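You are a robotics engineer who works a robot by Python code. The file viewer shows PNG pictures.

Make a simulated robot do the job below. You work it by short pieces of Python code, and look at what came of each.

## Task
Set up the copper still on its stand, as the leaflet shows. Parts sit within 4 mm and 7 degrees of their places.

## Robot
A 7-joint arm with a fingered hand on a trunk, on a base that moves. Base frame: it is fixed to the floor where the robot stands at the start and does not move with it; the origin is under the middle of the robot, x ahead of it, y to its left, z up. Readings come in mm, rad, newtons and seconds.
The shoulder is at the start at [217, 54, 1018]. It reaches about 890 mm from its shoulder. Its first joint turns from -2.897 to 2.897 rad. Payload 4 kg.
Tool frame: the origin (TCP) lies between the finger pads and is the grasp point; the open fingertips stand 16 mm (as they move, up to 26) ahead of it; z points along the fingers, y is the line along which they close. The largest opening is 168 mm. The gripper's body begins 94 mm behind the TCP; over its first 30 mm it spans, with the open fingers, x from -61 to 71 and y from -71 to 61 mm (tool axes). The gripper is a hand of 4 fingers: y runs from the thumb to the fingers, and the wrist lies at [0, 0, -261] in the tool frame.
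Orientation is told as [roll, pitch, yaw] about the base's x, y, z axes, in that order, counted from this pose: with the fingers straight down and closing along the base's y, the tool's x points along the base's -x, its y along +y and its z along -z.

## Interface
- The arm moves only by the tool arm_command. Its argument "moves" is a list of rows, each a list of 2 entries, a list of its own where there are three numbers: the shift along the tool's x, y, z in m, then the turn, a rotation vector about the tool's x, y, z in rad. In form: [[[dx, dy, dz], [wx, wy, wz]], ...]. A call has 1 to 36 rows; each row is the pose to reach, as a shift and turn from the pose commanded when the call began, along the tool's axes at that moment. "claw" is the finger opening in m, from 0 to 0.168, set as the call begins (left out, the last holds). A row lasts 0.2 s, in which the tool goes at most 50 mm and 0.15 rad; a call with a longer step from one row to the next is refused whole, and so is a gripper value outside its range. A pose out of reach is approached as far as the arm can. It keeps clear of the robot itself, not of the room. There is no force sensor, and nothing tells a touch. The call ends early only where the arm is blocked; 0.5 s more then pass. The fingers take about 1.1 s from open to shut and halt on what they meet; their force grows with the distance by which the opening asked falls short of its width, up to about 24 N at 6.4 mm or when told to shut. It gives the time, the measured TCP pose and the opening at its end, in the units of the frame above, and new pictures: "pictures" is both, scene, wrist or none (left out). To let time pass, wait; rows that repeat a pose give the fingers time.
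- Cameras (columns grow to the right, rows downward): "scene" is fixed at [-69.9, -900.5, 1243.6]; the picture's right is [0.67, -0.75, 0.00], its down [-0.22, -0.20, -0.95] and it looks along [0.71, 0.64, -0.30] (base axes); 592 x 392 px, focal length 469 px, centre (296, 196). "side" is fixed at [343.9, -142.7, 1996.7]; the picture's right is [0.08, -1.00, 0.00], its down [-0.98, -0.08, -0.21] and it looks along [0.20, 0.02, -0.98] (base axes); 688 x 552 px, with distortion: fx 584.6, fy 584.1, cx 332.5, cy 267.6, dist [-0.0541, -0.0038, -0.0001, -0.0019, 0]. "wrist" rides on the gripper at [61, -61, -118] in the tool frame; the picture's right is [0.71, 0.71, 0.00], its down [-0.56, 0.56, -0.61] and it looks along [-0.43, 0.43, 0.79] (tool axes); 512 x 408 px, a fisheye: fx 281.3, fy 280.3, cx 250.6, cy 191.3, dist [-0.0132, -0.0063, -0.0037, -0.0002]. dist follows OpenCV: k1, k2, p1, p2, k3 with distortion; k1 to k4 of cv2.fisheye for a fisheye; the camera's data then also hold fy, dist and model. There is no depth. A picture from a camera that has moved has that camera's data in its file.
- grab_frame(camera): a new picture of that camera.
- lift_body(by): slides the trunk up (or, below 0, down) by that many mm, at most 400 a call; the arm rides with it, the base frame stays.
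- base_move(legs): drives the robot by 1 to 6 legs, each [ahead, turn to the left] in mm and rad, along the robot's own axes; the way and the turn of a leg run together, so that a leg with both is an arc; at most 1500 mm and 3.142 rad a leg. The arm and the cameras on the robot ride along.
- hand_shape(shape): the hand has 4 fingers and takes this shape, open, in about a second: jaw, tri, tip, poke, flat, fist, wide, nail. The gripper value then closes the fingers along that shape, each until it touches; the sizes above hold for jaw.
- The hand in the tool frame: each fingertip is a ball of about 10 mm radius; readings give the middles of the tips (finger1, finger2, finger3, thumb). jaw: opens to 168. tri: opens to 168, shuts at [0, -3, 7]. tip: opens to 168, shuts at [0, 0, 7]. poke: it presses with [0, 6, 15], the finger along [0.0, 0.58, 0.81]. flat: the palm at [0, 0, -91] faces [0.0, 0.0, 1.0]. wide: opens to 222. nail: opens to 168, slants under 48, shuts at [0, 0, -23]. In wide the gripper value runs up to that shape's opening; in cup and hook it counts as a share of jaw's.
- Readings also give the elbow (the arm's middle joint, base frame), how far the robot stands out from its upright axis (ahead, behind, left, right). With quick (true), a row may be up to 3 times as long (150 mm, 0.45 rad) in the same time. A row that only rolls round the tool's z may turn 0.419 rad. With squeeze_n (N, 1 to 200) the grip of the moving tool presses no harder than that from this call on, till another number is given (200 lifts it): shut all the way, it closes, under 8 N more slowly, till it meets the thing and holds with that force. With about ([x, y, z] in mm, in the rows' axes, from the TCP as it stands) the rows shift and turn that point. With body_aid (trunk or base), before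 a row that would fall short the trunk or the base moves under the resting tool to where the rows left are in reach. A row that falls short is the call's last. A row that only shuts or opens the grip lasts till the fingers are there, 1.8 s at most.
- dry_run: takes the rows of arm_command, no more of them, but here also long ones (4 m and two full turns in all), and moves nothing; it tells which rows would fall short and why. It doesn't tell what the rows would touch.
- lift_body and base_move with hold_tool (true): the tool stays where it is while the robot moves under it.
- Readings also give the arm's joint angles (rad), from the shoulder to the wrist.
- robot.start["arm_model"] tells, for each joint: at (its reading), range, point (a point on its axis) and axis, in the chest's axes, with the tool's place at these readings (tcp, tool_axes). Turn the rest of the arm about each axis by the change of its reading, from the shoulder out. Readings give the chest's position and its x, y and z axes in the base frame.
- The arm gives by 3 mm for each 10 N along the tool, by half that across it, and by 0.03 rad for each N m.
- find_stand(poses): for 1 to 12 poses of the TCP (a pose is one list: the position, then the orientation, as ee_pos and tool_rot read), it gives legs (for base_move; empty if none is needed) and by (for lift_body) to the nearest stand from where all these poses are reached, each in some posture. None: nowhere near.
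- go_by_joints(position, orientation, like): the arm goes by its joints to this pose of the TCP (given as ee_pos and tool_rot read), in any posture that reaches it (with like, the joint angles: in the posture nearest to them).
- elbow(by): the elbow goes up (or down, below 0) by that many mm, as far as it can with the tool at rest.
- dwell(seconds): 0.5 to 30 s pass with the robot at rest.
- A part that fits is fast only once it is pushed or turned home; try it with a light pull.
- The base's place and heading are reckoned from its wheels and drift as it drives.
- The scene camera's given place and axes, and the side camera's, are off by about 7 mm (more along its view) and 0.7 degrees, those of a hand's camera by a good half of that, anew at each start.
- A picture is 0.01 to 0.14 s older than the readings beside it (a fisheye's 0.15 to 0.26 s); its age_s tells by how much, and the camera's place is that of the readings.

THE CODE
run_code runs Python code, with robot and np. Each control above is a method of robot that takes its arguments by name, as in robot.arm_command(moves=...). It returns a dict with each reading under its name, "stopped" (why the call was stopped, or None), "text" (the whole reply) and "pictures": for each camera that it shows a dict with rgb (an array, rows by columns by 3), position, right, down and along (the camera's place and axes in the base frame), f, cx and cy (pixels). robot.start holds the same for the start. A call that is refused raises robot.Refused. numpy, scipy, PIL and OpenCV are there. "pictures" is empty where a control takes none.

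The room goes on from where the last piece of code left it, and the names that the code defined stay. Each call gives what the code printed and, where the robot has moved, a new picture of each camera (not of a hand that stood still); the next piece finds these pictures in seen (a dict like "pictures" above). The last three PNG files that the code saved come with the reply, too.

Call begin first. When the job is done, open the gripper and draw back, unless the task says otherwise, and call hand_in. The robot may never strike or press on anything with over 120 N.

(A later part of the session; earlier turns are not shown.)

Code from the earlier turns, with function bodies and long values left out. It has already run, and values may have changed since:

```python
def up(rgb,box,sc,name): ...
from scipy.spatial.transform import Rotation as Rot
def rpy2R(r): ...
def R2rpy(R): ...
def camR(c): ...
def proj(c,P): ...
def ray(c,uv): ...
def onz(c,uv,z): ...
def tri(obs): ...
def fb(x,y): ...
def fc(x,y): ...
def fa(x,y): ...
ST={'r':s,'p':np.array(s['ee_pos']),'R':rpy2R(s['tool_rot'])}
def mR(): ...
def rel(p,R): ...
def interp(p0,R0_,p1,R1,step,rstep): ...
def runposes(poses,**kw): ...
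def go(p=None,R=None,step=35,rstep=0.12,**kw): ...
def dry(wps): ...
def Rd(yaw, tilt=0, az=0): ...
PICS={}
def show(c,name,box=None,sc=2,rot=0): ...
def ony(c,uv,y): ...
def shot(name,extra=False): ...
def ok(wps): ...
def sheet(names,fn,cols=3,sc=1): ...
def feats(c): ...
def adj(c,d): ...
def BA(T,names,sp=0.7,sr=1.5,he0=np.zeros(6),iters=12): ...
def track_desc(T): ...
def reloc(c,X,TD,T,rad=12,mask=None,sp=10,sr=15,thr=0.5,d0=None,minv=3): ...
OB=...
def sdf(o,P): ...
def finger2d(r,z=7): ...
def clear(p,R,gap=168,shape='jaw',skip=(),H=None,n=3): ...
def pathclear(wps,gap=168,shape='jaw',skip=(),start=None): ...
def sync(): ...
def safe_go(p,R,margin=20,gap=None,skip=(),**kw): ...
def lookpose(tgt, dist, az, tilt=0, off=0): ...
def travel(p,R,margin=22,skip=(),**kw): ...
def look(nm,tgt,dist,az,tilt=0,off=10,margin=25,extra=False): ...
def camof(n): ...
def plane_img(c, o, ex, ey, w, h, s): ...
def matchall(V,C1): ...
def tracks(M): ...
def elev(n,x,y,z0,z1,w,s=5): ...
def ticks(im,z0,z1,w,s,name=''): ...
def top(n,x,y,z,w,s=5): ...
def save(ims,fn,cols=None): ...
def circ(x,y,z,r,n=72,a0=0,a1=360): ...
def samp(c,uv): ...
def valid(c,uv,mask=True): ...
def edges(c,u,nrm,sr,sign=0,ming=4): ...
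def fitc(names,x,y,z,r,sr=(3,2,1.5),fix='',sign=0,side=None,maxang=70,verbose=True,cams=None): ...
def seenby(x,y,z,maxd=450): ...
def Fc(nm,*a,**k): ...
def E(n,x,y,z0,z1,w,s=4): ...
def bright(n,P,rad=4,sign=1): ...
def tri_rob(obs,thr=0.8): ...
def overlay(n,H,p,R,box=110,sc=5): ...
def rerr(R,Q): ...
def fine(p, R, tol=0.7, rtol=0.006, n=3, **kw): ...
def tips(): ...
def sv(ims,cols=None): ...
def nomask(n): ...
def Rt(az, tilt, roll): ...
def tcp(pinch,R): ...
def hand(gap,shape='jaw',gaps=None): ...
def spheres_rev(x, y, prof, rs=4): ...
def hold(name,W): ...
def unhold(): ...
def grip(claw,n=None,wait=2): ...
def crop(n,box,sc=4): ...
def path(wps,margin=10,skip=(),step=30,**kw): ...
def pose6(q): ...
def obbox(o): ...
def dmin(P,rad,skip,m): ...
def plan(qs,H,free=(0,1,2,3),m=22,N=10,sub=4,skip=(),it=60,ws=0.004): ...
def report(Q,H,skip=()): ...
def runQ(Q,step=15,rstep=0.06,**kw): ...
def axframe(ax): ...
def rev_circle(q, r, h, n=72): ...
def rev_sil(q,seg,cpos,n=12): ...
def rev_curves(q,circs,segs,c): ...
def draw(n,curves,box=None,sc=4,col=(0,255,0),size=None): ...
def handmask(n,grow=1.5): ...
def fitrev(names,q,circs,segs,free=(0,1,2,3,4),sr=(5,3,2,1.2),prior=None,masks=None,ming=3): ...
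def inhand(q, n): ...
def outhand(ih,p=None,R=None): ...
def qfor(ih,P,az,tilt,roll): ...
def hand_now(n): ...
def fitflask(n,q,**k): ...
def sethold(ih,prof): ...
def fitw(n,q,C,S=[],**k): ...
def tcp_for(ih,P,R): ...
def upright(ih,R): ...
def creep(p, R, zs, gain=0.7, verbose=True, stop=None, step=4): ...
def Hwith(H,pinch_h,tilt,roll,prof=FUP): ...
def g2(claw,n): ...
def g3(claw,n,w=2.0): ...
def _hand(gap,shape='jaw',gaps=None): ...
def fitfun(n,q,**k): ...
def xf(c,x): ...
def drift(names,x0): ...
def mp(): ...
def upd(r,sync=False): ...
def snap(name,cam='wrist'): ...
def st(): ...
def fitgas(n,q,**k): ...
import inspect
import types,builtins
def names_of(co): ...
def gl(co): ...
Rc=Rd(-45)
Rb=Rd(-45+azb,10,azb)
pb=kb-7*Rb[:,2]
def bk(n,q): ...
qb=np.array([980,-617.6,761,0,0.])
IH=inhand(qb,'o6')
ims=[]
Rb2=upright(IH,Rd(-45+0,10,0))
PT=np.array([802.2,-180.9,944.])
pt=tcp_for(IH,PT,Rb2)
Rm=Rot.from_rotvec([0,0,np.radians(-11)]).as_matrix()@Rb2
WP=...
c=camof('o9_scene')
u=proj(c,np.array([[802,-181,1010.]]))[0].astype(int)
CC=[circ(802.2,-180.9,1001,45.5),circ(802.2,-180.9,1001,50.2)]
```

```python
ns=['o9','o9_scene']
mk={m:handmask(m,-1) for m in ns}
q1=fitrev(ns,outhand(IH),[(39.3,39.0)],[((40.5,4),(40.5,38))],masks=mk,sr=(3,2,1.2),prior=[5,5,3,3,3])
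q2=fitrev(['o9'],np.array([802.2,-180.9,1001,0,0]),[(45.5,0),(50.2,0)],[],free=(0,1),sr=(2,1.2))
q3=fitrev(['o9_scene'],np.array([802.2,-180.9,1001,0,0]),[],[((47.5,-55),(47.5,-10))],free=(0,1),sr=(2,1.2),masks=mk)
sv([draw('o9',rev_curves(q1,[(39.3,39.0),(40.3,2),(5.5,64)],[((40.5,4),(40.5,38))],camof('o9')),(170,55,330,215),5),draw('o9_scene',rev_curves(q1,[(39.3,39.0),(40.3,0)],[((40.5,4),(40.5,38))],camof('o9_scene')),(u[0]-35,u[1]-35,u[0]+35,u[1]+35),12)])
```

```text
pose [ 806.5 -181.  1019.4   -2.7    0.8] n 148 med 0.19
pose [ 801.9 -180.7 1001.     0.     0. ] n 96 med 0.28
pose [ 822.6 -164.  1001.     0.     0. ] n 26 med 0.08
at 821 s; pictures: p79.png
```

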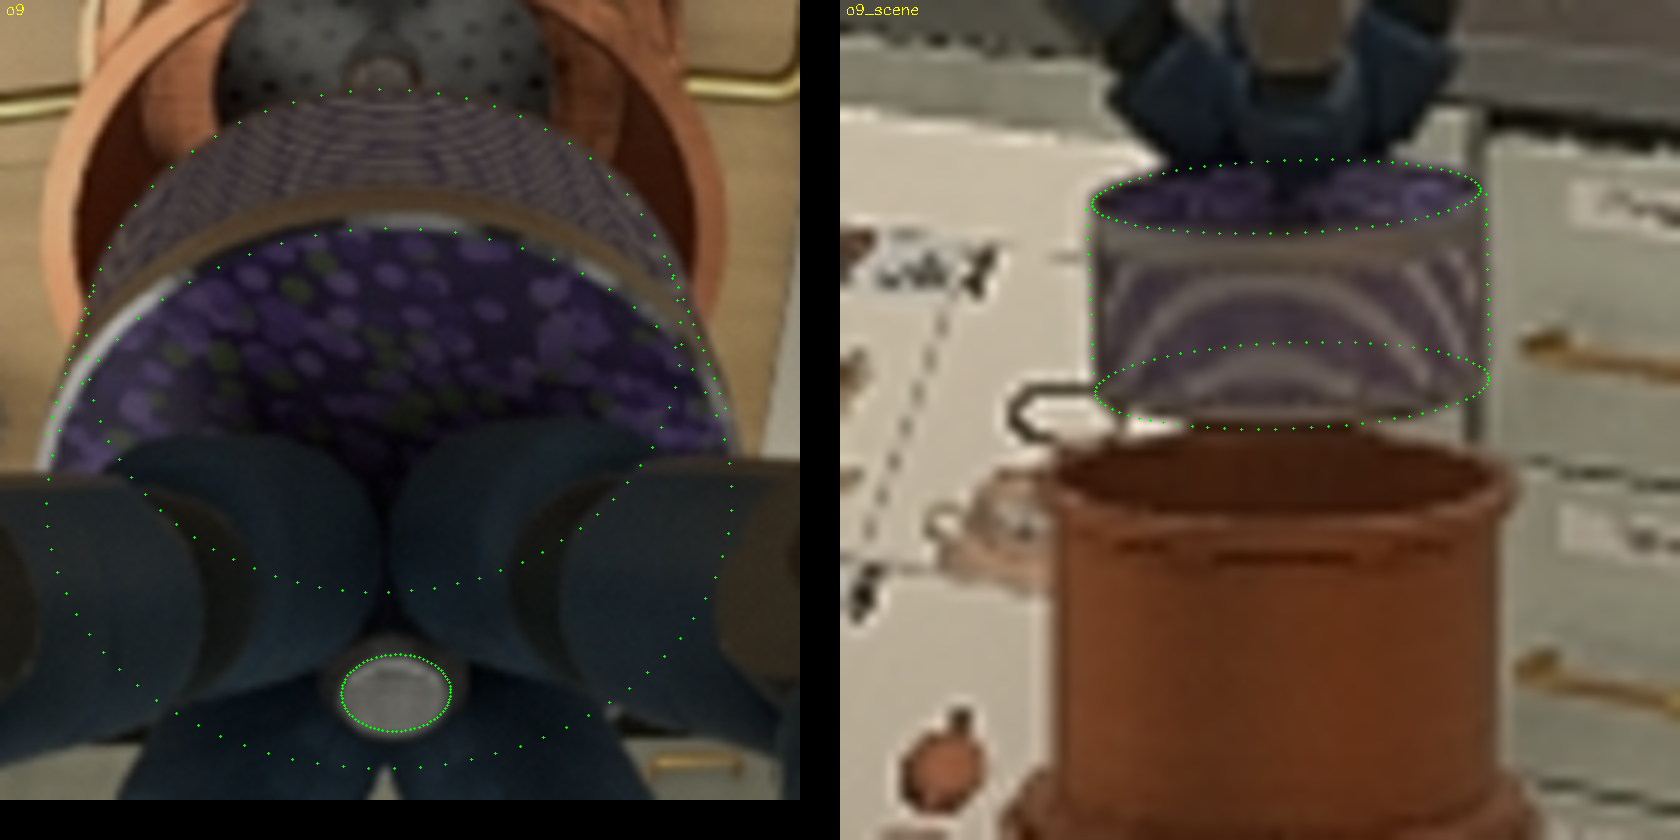

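```python
IH=inhand(q1,'o9');print(IH)
Rb2=upright(IH,Rb2);pt=tcp_for(IH,PT,Rb2);print(pt)
go(pt+[0,0,70],Rb2,step=5)
creep(pt,Rb2,pt[2]+np.array([68,65,63]),gain=0.5)
def fitbk(n):
    ns=[n,n+'_scene'];mk={m:handmask(m,-1) for m in ns}
    return fitrev(ns,outhand(IH),[(39.3,39.0)],[((40.5,4),(40.5,38))],masks=mk,sr=(3,2,1.2),prior=[5,5,3,3,3])
shot('o10',True);q1=fitbk('o10');print(outhand(IH))
sv([draw('o10',rev_curves(q1,[(39.3,39.0),(40.3,2),(5.5,64)],[((40.5,4),(40.5,38))],camof('o10')),(160,35,340,215),5),draw('o10_scene',rev_curves(q1,[(39.3,39.0),(40.3,0)],[((40.5,4),(40.5,38))],camof('o10_scene')),(u[0]-35,u[1]-35,u[0]+35,u[1]+35),12)])
```

```text
(array([ 5.5, -5.2, 64.3]), array([-0.1,  0.1, -1. ]))
[ 801.8 -182.5 1008.7]
z 1076.7 lag -0.3 exy [ 0.1 -0.8] rot [ 4.  -4.7  0.4] tipz [7.1 5.8 5.9 6.1] gap 10.7
z 1073.7 lag -0.4 exy [-0.5  0.9] rot [-3.   0.9 -0.2] tipz [7.1 5.  5.9 6.1] gap 10.5
z 1071.7 lag 0.5 exy [-0.4 -1. ] rot [-3.   0.9 -0.2] tipz [7.1 5.  5.9 6.1] gap 10.5
pose [ 802.3 -181.3 1008.2   -0.3   -0.2] n 136 med 0.20
[ 801.7 -182.1 1007.6    0.1    0.2]
at 824 s; pictures: scene, wrist, side, p80.png
```

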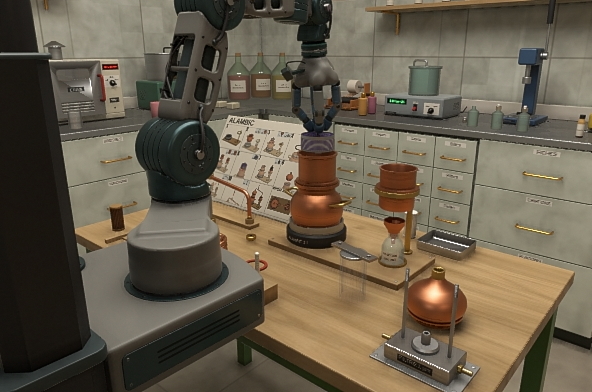

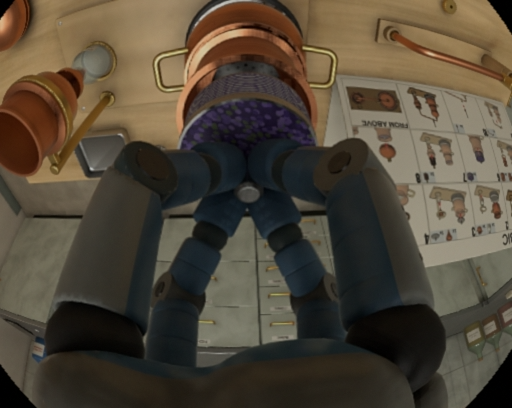

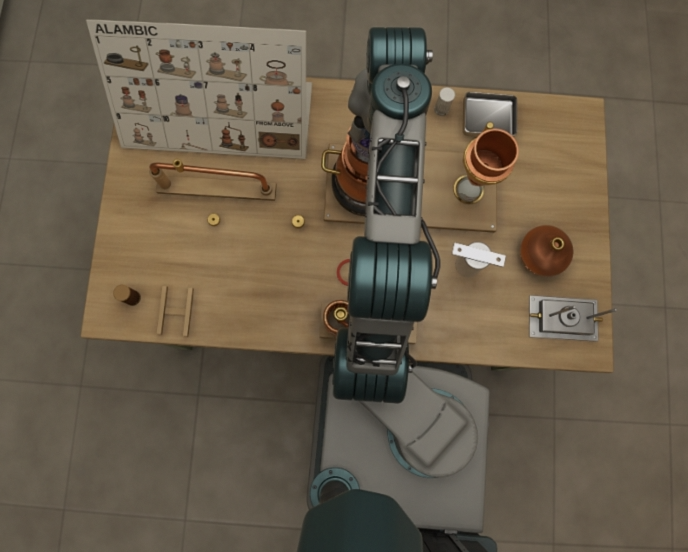

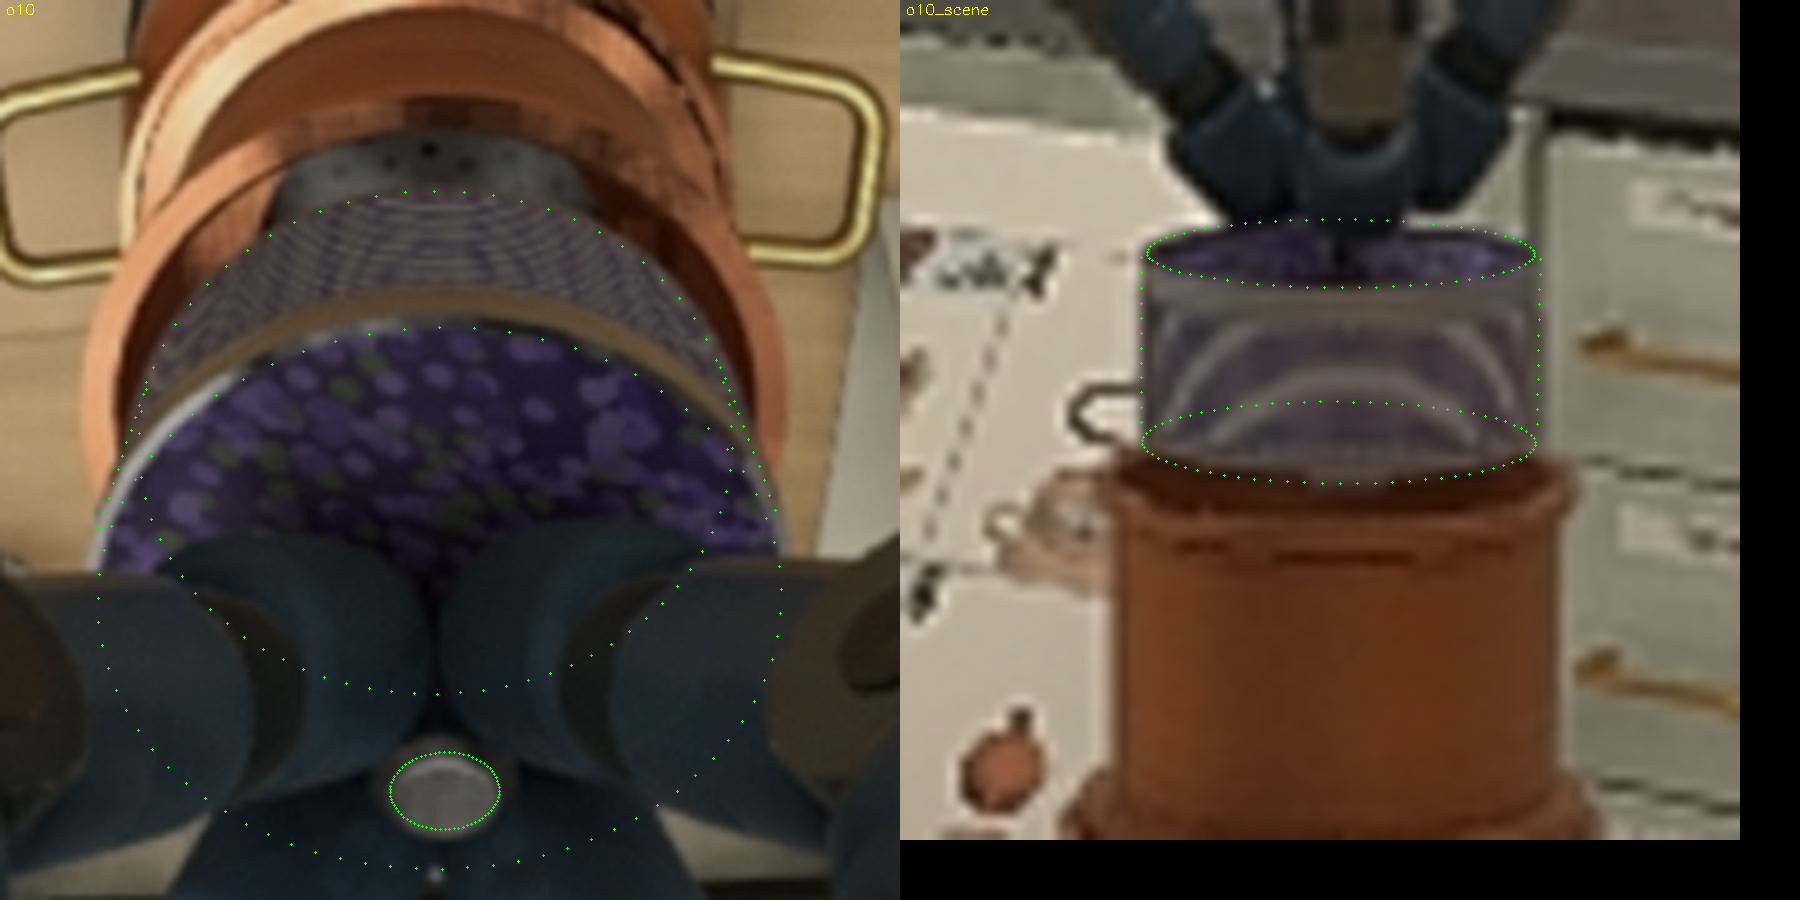

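```python
pt=pt+[-0.4,-0.3,0]
lag=creep(pt,Rb2,pt[2]+np.array([55,45,35,25,16,11,8,6,4,2,0,-2,-4,-6]),gain=0.4,stop=3.5,step=5)
print(mp(),ST['p'],outhand(IH))
shot('o11',True)
sv([crop('o11',(140,35,360,235),4),crop('o11_scene',(u[0]-40,u[1]-35,u[0]+40,u[1]+45),10)])
```

```text
z 1063.7 lag -0.1 exy [0.8 1.4] rot [-3.   0.9 -0.2] tipz [7.1 5.  5.9 6.1] gap 10.5
z 1053.7 lag 1.8 exy [1.5 0.9] rot [-3.   0.9 -0.2] tipz [7.1 5.  5.9 6.1] gap 10.5
z 1043.7 lag 2.5 exy [ 1.  -1.1] rot [-3.   0.9 -0.2] tipz [7.1 5.  5.9 6.1] gap 10.5
z 1033.7 lag 0.8 exy [-1.   0.6] rot [-3.   0.9 -0.2] tipz [7.1 5.  5.9 6.1] gap 10.5
z 1024.7 lag 0.8 exy [-0.5  0.1] rot [-3.   0.9 -0.2] tipz [7.1 5.  5.9 6.1] gap 10.5
z 1019.7 lag 0.9 exy [0.3 0.1] rot [-3.   0.9 -0.2] tipz [7.1 5.  5.9 6.1] gap 10.5
z 1016.7 lag 1.1 exy [-0.  -0.7] rot [-3.   0.9 -0.2] tipz [7.1 5.  5.9 6.1] gap 10.5
z 1014.7 lag -0.4 exy [-1.7 -0.8] rot [-3.   0.9 -0.2] tipz [7.1 5.  5.9 6.1] gap 10.5
z 1012.7 lag 1.2 exy [-0.3 -0.7] rot [-3.   0.9 -0.2] tipz [7.1 5.  5.9 6.1] gap 10.5
z 1010.7 lag 2.2 exy [ 0.5 -0.3] rot [-3.   0.9 -0.2] tipz [7.1 5.  5.9 6.1] gap 10.5
z 1008.7 lag 1.9 exy [-0.5  0.5] rot [-3.   0.9 -0.2] tipz [7.1 5.  5.9 6.1] gap 10.5
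z 1006.7 lag 2.0 exy [-2.1  1.6] rot [-3.   0.9 -0.2] tipz [7.1 5.  5.9 6.1] gap 10.5
z 1004.7 lag 1.9 exy [0.3 0.5] rot [-3.  -1.9 -0.1] tipz [7.1 5.  6.8 6.1] gap 10.5
z 1002.7 lag 3.7 exy [0.3 0.5] rot [-3.  -0.5 -1.2] tipz [7.1 6.5 6.1 6.1] gap 10.6
[ 801.7 -182.3 1006.4] [ 802.8 -183.6 1002.7] [ 802.1 -180.9  941.7   -0.     0.2]
at 837 s; pictures: scene, wrist, side, p81.png
```

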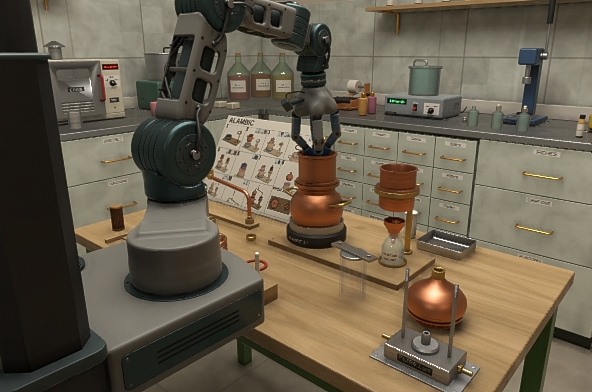

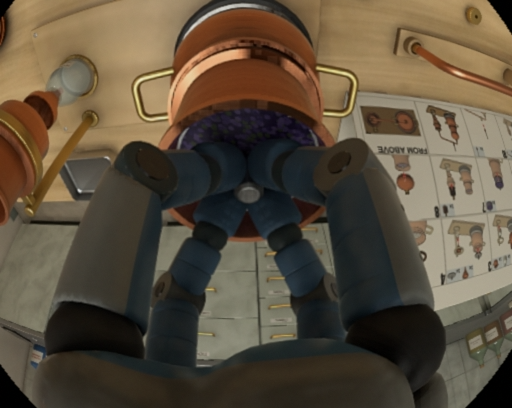

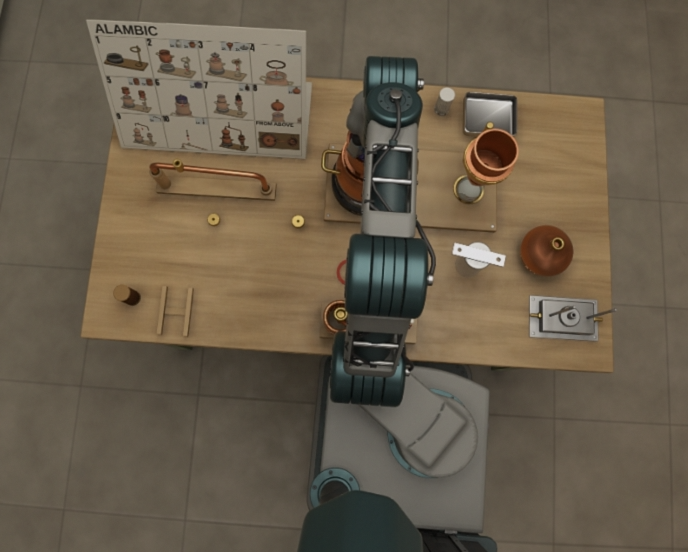

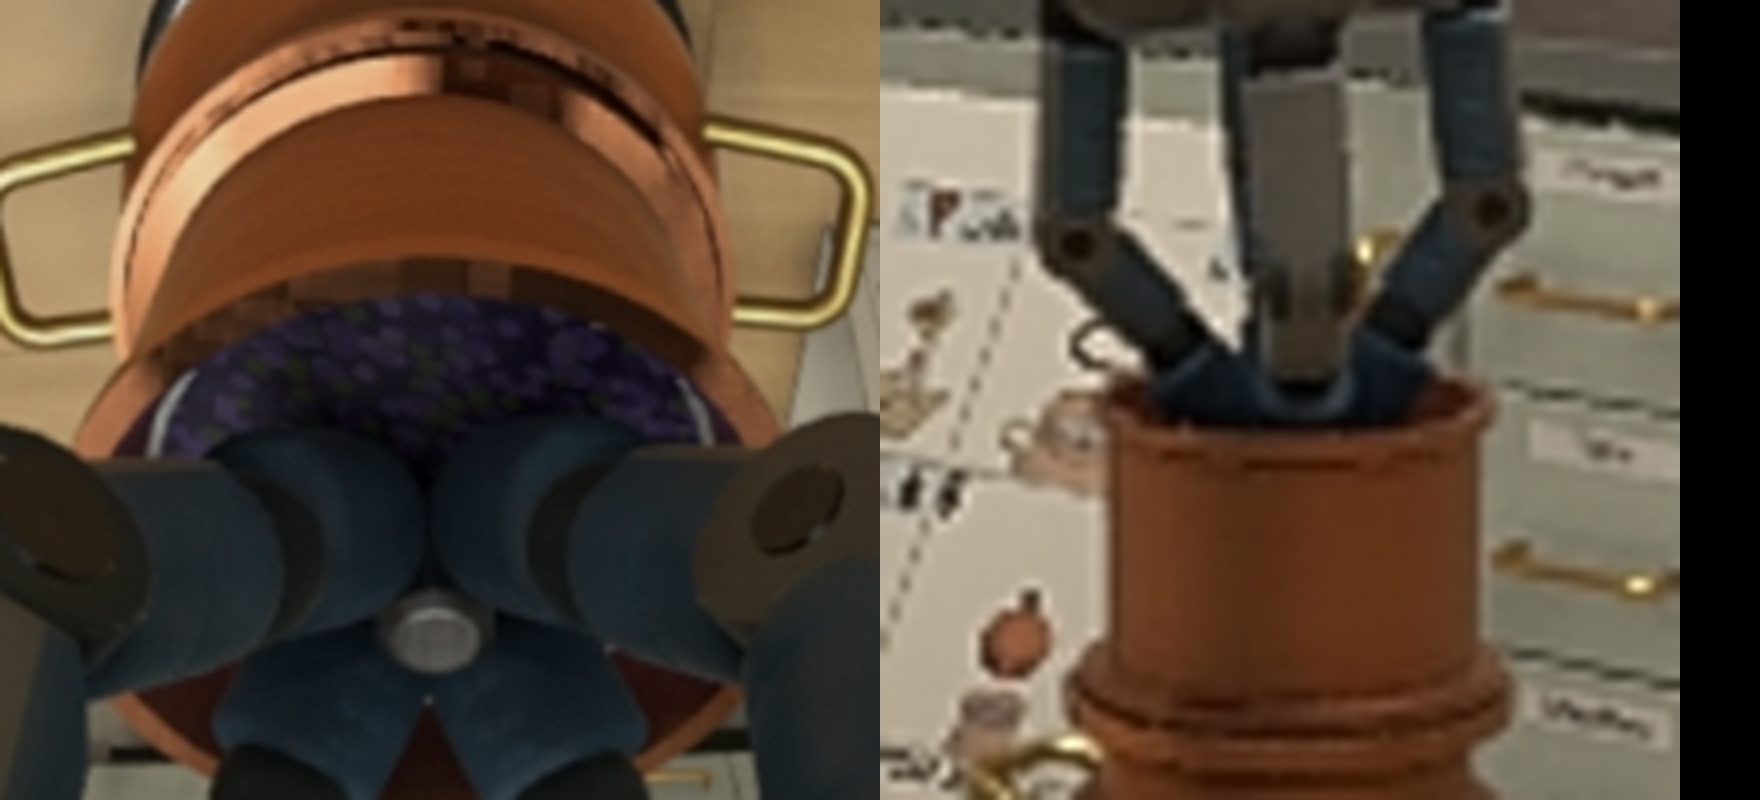

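```python
print(clear(mp(),mR(),22,H=_hand(22,'jaw') if False else None,skip=())) if False else None
go(ST['p']+[-0.3,0.4,2.0],ST['R'],step=2);print(mp())
grip(0.0,3,wait=2)
grip(0.021,20,wait=3)
unhold()
go(ST['p']+[0,0,10],ST['R'],step=4)
go(ST['p']+[0,0,25],ST['R'],step=10)
grip(0.168,wait=3)
go([815,-181,1060],Rc)
shot('o12',True)
go([830,-181,1045],Rd(-45,-12,0)) if ok([(np.array([830,-181,1045.]),Rd(-45,-12,0))])[0] and clear([830,-181,1045],Rd(-45,-12,0))[0][0]>15 else None
shot('o13')
for n in ('o12','o13'):
    fitc([n],802.2,-180.9,1001,45.5,fix='zr');fitc([n],802.2,-180.9,981,39.3,fix='zr');fitc([n],802.2,-180.9,1006,5.5,fix='zr')
sv([draw(n,CC+[circ(802.2,-180.9,981,39.3),circ(802.2,-180.9,1006,5.5)],(150,10,350,210),4) for n in ('o12','o13')])
```

```text
[ 802.2 -182.8 1006.6]
gap 11.4 tips [[15.9, 0.4, 7.1], [-0.2, 15.5, 5.5], [-12.9, -0.7, 7.0], [-0.5, -14.2, 6.1]] p [ 802.1 -182.1 1007.5]
gap 21.1 tips [[20.3, 0.0, 6.6], [0.9, 20.3, 6.7], [-20.2, 0.1, 7.1], [0.7, -19.5, 6.2]] p [ 802.4 -182.2 1006.2]
gap 167.1 tips [[93.5, 0.2, 7.1], [0.0, 93.6, 5.8], [-92.8, -0.2, 7.1], [-0.2, -92.8, 6.2]] p [ 803.6 -183.1 1041.4]
fit [ 803.  -181.3 1001.    45.5] views 1 n 72 med 0.13
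fit [ 803.4 -181.1  981.    39.3] views 1 n 72 med 0.29
fit [ 803.4 -181.2 1006.     5.5] views 1 n 72 med 0.12
fit [ 802.8 -181.3 1001.    45.5] views 1 n 72 med 0.11
fit [ 803.3 -181.   981.    39.3] views 1 n 71 med 0.33
fit [ 803.4 -181.2 1006.     5.5] views 1 n 72 med 0.12
at 845 s; pictures: scene, wrist, side, p82.png
```

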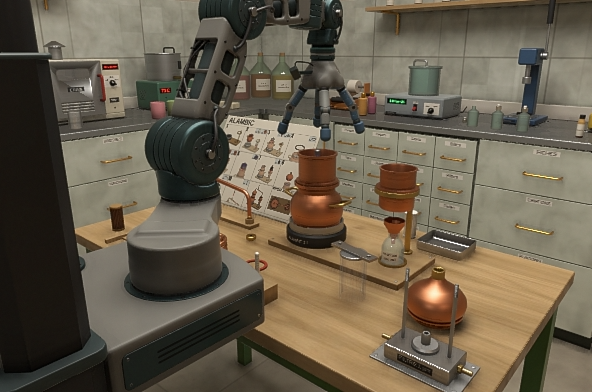

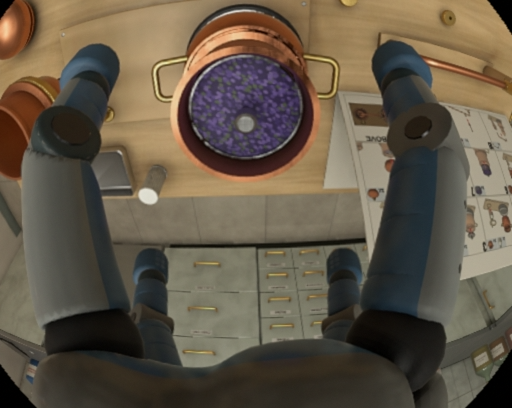

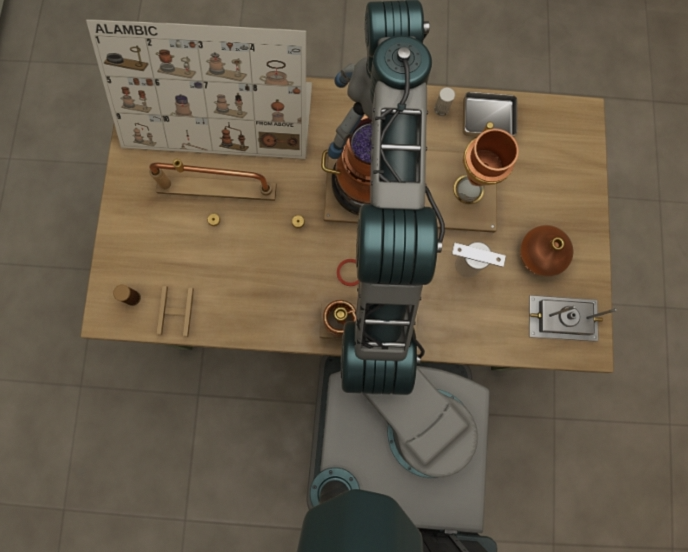

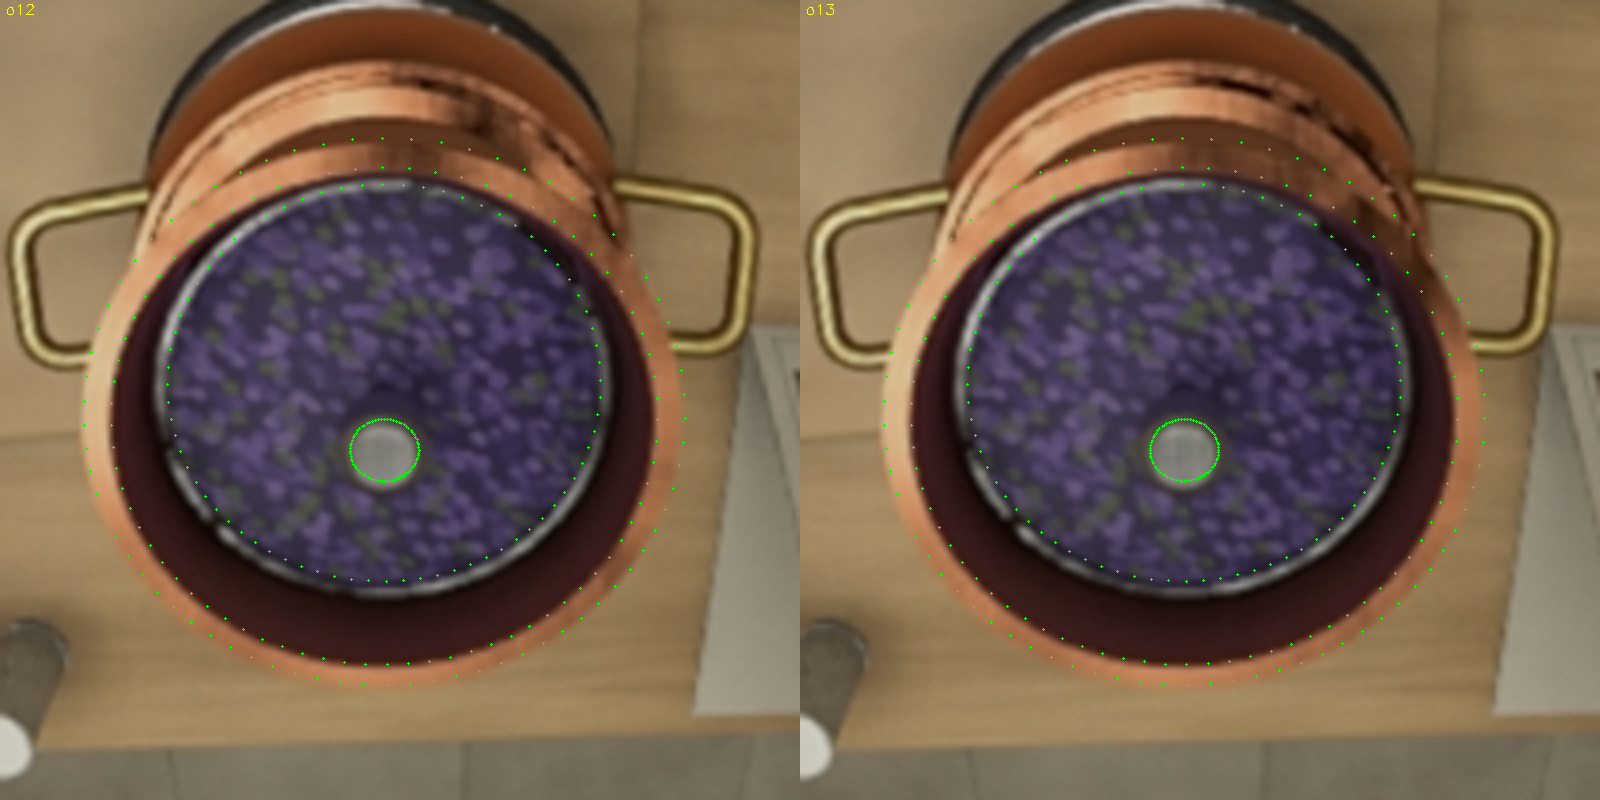

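```python
OB['col']=OB['col']+[('cyl',802.2,-180.9,7,990,1007)]
print(ST['r']['joint angles'],ST['r']['chest position'],ST['r']['robot x, y, heading'])
for yaw in (-45,-90,-135,0,45):
    Ry=Rd(yaw)
    w=[(np.array([680,-160,1060.]),Rd((yaw-45)/2)),(np.array([560,-140,1020.]),Ry),(np.array([490.3,-146.8,960.]),Ry),(np.array([490.3,-146.8,899.]),Ry),(np.array([490.3,-146.8,980.]),Ry)]
    print(yaw,ok(w)[1][:260],clear([490.3,-146.8,899],Ry,60,skip=('coil',)))
sv([crop('co1',(100,40,420,340),3),crop('co2',(100,40,420,340),3)])
```

```text
[-0.799, 0.747, 0.351, 1.299, -0.099, 1.487, -0.641] [232.2, -325.9, 1075.4] [231.0, -324.2, -0.015]
-45 every row is in reach
fingertips at the last pose, as now bent (base frame): [[429.0, -78.0, 974.0], [562.0, -78.0, 975.0], [560.0, -210.0, 974.0], [429.0, -210.0, 974.0]] [(13.1, 'chest', 'f1'), (87.0, 'block', 'f1t'), (99.4, 'thermo', 'f3n')]
-90 would fall short: row 4 (row 4: the arm would meet the robot's body; short by 31.0 mm and 0.0 rad; another posture of the arm reaches the last pose; with body_aid the robot looks for a place from which the rows are in reach)
fingertips at the last pose, as now [(-6.4, 'chest', 'f4'), (82.3, 'thermo', 'f3n'), (87.0, 'block', 'f3t')]
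-135 every row is in reach
fingertips at the last pose, as now bent (base frame): [[562.0, -78.0, 974.0], [561.0, -211.0, 975.0], [429.0, -210.0, 974.0], [429.0, -78.0, 974.0]] [(13.1, 'chest', 'f3'), (87.0, 'block', 'f1t'), (99.4, 'thermo', 'f2n')]
0 would fall short: row 4 (row 4: the arm would meet the robot's body; short by 31.0 mm and 0.0 rad; another posture of the arm reaches the last pose; with body_aid the robot looks for a place from which the rows are in reach)
fingertips at the last pose, as now [(-6.4, 'chest', 'f1'), (82.3, 'thermo', 'f4n'), (87.0, 'block', 'f4t')]
45 would fall short: row 5 (row 5: the arm would meet the robot's body; short by 62.0 mm and 0.0 rad; another posture of the arm reaches the last pose; with body_aid the robot looks for a place from which the rows are in reach)
fingertips at the last pose, as now [(13.1, 'chest', 'f1'), (87.0, 'block', 'f1t'), (99.4, 'thermo', 'f4n')]
at 845 s; pictures: scene, wrist, side, p83.png
```

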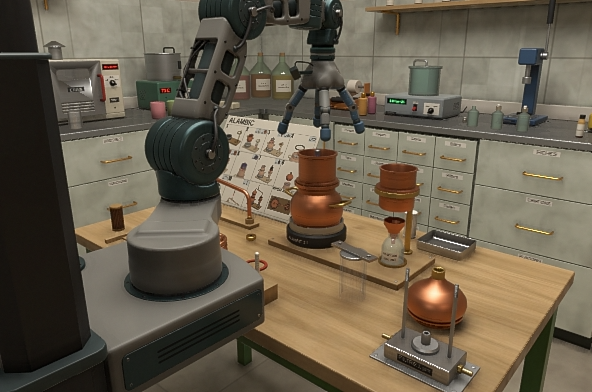

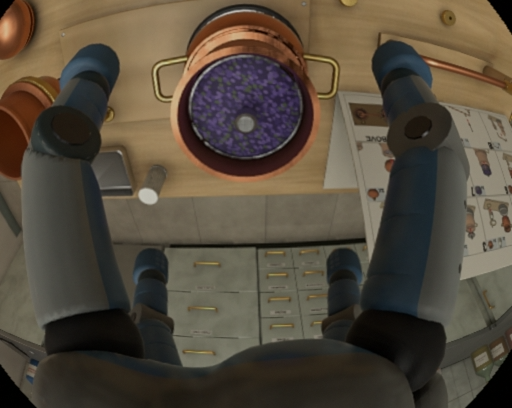

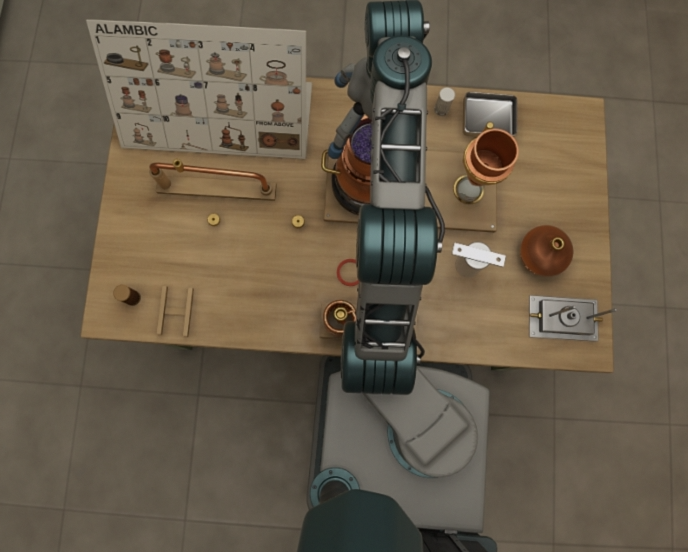

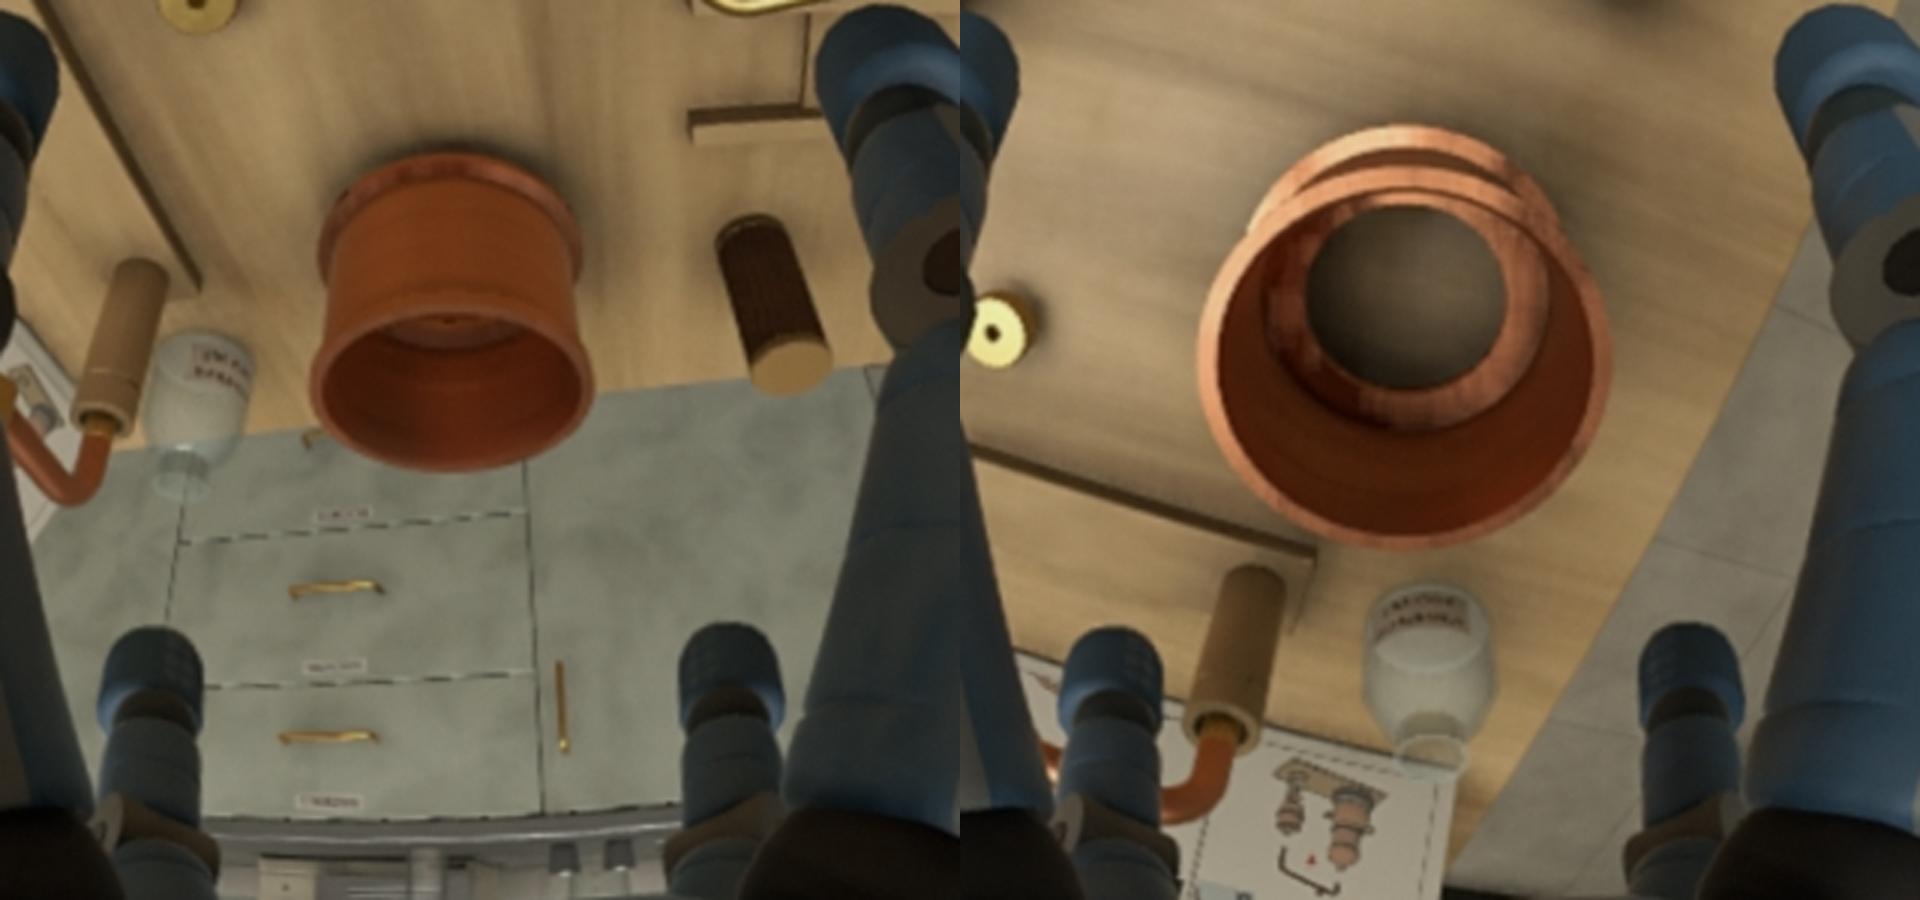

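```python
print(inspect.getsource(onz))
def ray(n,uv):
    P=onz(camof(n),uv,500.) if False else None
import inspect as _i
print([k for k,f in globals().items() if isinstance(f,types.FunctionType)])
```

```text
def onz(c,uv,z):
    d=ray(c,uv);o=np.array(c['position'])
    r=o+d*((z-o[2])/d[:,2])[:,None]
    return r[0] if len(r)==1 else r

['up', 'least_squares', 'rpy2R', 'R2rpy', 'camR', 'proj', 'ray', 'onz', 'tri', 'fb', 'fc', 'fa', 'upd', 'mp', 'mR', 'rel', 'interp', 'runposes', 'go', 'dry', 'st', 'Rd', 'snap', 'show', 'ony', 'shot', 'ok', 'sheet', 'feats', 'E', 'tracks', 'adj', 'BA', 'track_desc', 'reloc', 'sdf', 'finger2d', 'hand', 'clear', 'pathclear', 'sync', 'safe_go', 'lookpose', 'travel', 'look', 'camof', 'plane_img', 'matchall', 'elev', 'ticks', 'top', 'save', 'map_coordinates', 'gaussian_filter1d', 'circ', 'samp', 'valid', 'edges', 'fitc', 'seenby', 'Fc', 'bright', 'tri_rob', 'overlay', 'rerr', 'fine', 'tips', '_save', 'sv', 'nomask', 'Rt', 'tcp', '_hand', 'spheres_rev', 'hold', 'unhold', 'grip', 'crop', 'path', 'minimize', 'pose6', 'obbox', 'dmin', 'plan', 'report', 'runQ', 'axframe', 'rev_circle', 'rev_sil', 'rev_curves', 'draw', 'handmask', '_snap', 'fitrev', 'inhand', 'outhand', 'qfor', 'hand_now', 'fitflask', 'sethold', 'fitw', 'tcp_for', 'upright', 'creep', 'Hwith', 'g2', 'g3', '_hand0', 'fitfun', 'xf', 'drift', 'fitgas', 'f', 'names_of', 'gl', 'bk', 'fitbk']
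at 845 s; pictures: none, as the robot has not moved
```

```python
import linecache,re,ast
cands=[]
for k in list(linecache.cache.keys()):
    if re.fullmatch(r'code\d+',k):
        src=''.join(linecache.getlines(k))
        if 'def ray(' in src:
            for node in ast.parse(src).body:
                if isinstance(node,ast.FunctionDef) and node.name=='ray': cands.append((int(k[4:]),ast.get_source_segment(src,node)))
cands.sort()
for k,s_ in cands: print(k,s_)
good=[s_ for k,s_ in cands if 'if False else None' not in s_]
exec(good[-1])
c=camof('o12');P_=np.array([[802,-181,1001.]]);print(onz(c,proj(c,P_),1001))
```

```text
2 def ray(c,uv):
    uv=np.atleast_2d(np.array(uv,float))
    fx=c['f'];fy=c.get('fy',fx);m=c.get('model')
    x=(uv[:,0]-c['cx'])/fx;y=(uv[:,1]-c['cy'])/fy
    if m=='fisheye':
        td=np.hypot(x,y);th=td.copy();k=c['dist']
        for i in range(20): th=td/(1+k[0]*th**2+k[1]*th**4+k[2]*th**6+k[3]*th**8)
        s_=np.sin(th)/np.maximum(td,1e-9)
        d=np.c_[x*s_,y*s_,np.cos(th)]
    else:
        if m=='radial':
            k1,k2,p1,p2,k3=c['dist'];x0,y0=x.copy(),y.copy()
            for i in range(20):
                r2=x*x+y*y;g=1+k1*r2+k2*r2**2+k3*r2**3
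                x,y=(x0-2*p1*x*y-p2*(r2+2*x*x))/g,(y0-p1*(r2+2*y*y)-2*p2*x*y)/g
        d=np.c_[x,y,np.ones_like(x)];d/=np.linalg.norm(d,axis=1)[:,None]
    return d@camR(c)
134 def ray(n,uv):
    P=onz(camof(n),uv,500.) if False else None
[ 802. -181. 1001.]
at 845 s; pictures: none, as the robot has not moved
```

```python
def onleaf(n,uv):
    c=camof(n);d=ray(c,uv)[0];o=np.array(c['position']);nn=np.cross([0,1,0],[155,0,255.]);nn/=np.linalg.norm(nn)
    return o+d*((np.array([848,0,770.])-o)@nn)/(d@nn)
T1=onleaf('L1',(582/3,497/3));T2=onleaf('L1',(745/3,493/3));T3=onleaf('L1',(930/3,800/3));print(T1,T2,T3)
best=[]
for az in (-20,0,20):
  for tl in (10,20,30,40):
    for off in (0,10,20):
      for d in (130,145,160,175,190,205):
        p_,R_=lookpose(T1,d,az,tl,off)
        c_=clear(p_,R_)[0]
        if c_[0]>15: best.append((d,az,tl,off,c_));break
print(sorted(best)[:10])
```

```text
[870.4 -11.8 806.8] [869.9  42.  806. ] [922.  100.  891.7]
[]
at 845 s; pictures: none, as the robot has not moved
```

```python
def enh(n,box,sc):
    im=np.array(crop(n,box,sc)).astype(float)
    lo,hi=np.percentile(im,1),np.percentile(im,97)
    return np.clip((im-lo)/(hi-lo)*255,0,255).astype(np.uint8)
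x_=crop('L1',(170,140,220,190),4);print(type(x_))
from PIL import Image
L_=[enh('L1',(172,143,218,189),14),enh('L2',(170,20,216,66),14),enh('L2',(293,113,339,159),14)]
sv(L_ if isinstance(x_,np.ndarray) else [Image.fromarray(a_) for a_ in L_])
```

```text
<class 'numpy.ndarray'>
at 845 s; pictures: p84.png
```

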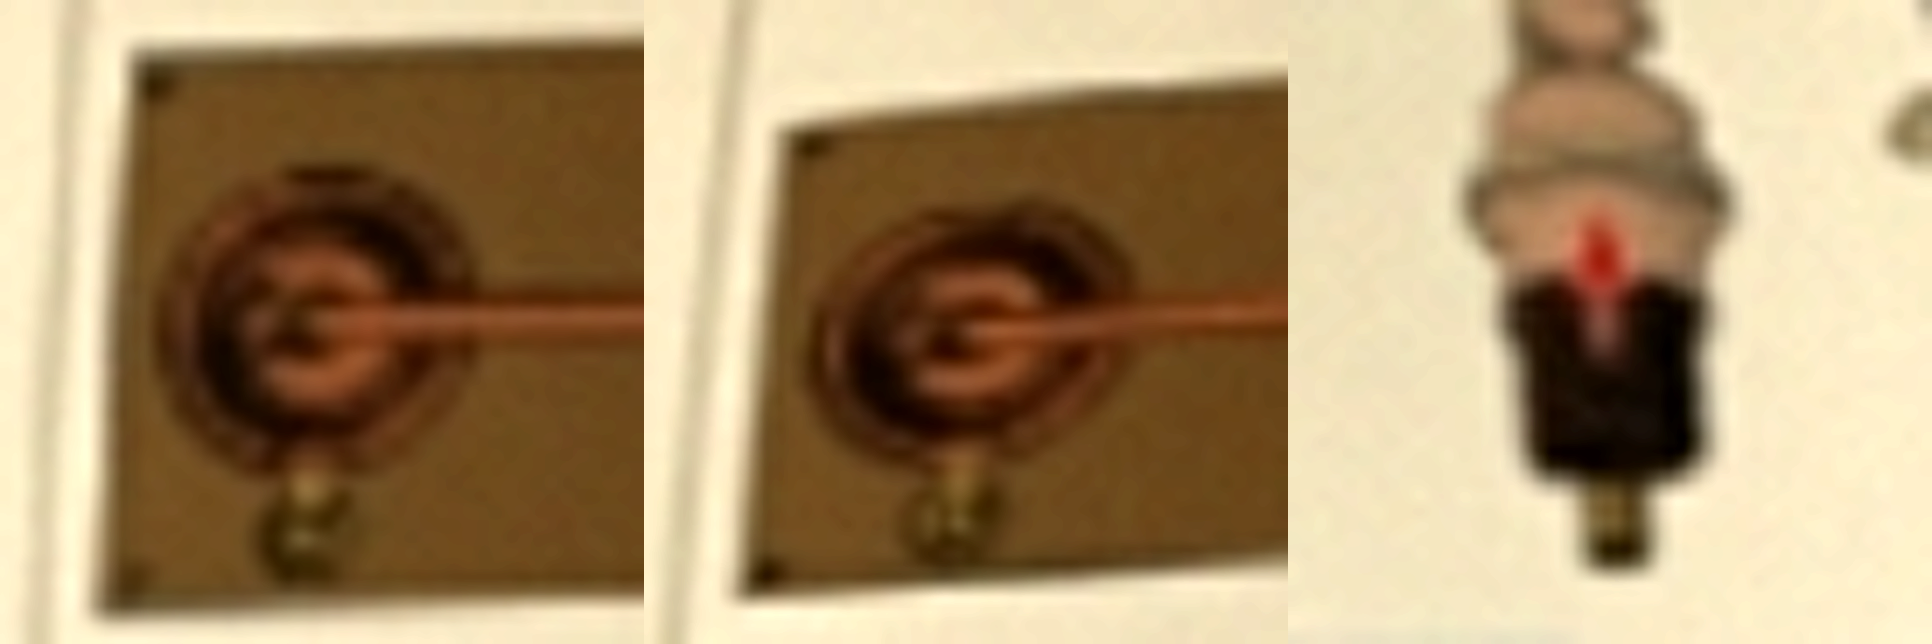

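```python
Ry=Rd(-135)
grip(0.11,wait=2)
path([(np.array([680,-160,1065.]),Rd(-90)),(np.array([570,-135,1020.]),Ry),(np.array([500,-140,965.]),Ry)],margin=12)
print(ST['r']['joint angles'],ST['r']['elbow'],ST['r']['trunk travel left (down, up)'],mp())
shot('q0',True)
path([(np.array([492,-120,935.]),Ry)],margin=8);shot('q1')
print(ST['r']['joint angles'])
for n in ('q0','q1'):
    fitc([n],490.3,-146.8,906,9.1,fix='zr');fitc([n],490.3,-146.8,906,11.8,fix='zr')
sv([draw(n,[circ(490.3,-146.8,906,9.1),circ(490.3,-146.8,906,11.8)],(160,30,340,260),4) for n in ('q0','q1')])
```

```text
gap 109.9 tips [[63.4, 0.7, 7.1], [-0.3, 63.6, 6.8], [-65.3, 0.2, 6.8], [0.3, -63.7, 7.3]] p [ 816.4 -181.8 1061.7]
clear (25.3, 'chest', 'f3n', [500.0, -140.0, 965.0])
[0.014, -1.347, -0.419, 2.478, -0.003, 1.077, 2.114] [439.0, -403.3, 1329.0] [-559.0, 31.0] [ 500.1 -140.2  965.2]
clear (13.1, 'chest', 'f3n', [492.0, -120.0, 935.0])
[0.021, -1.421, -0.276, 2.478, -0.003, 0.932, 2.182]
fit [ 490.2 -146.3  906.     9.1] views 1 n 72 med 0.20
fit [ 489.9 -146.7  906.    11.8] views 1 n 72 med 0.36
fit [ 490.6 -145.7  906.     9.1] views 1 n 72 med 0.16
fit [ 490.7 -146.2  906.    11.8] views 1 n 72 med 0.49
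at 857 s; pictures: scene, wrist, side, p85.png
```

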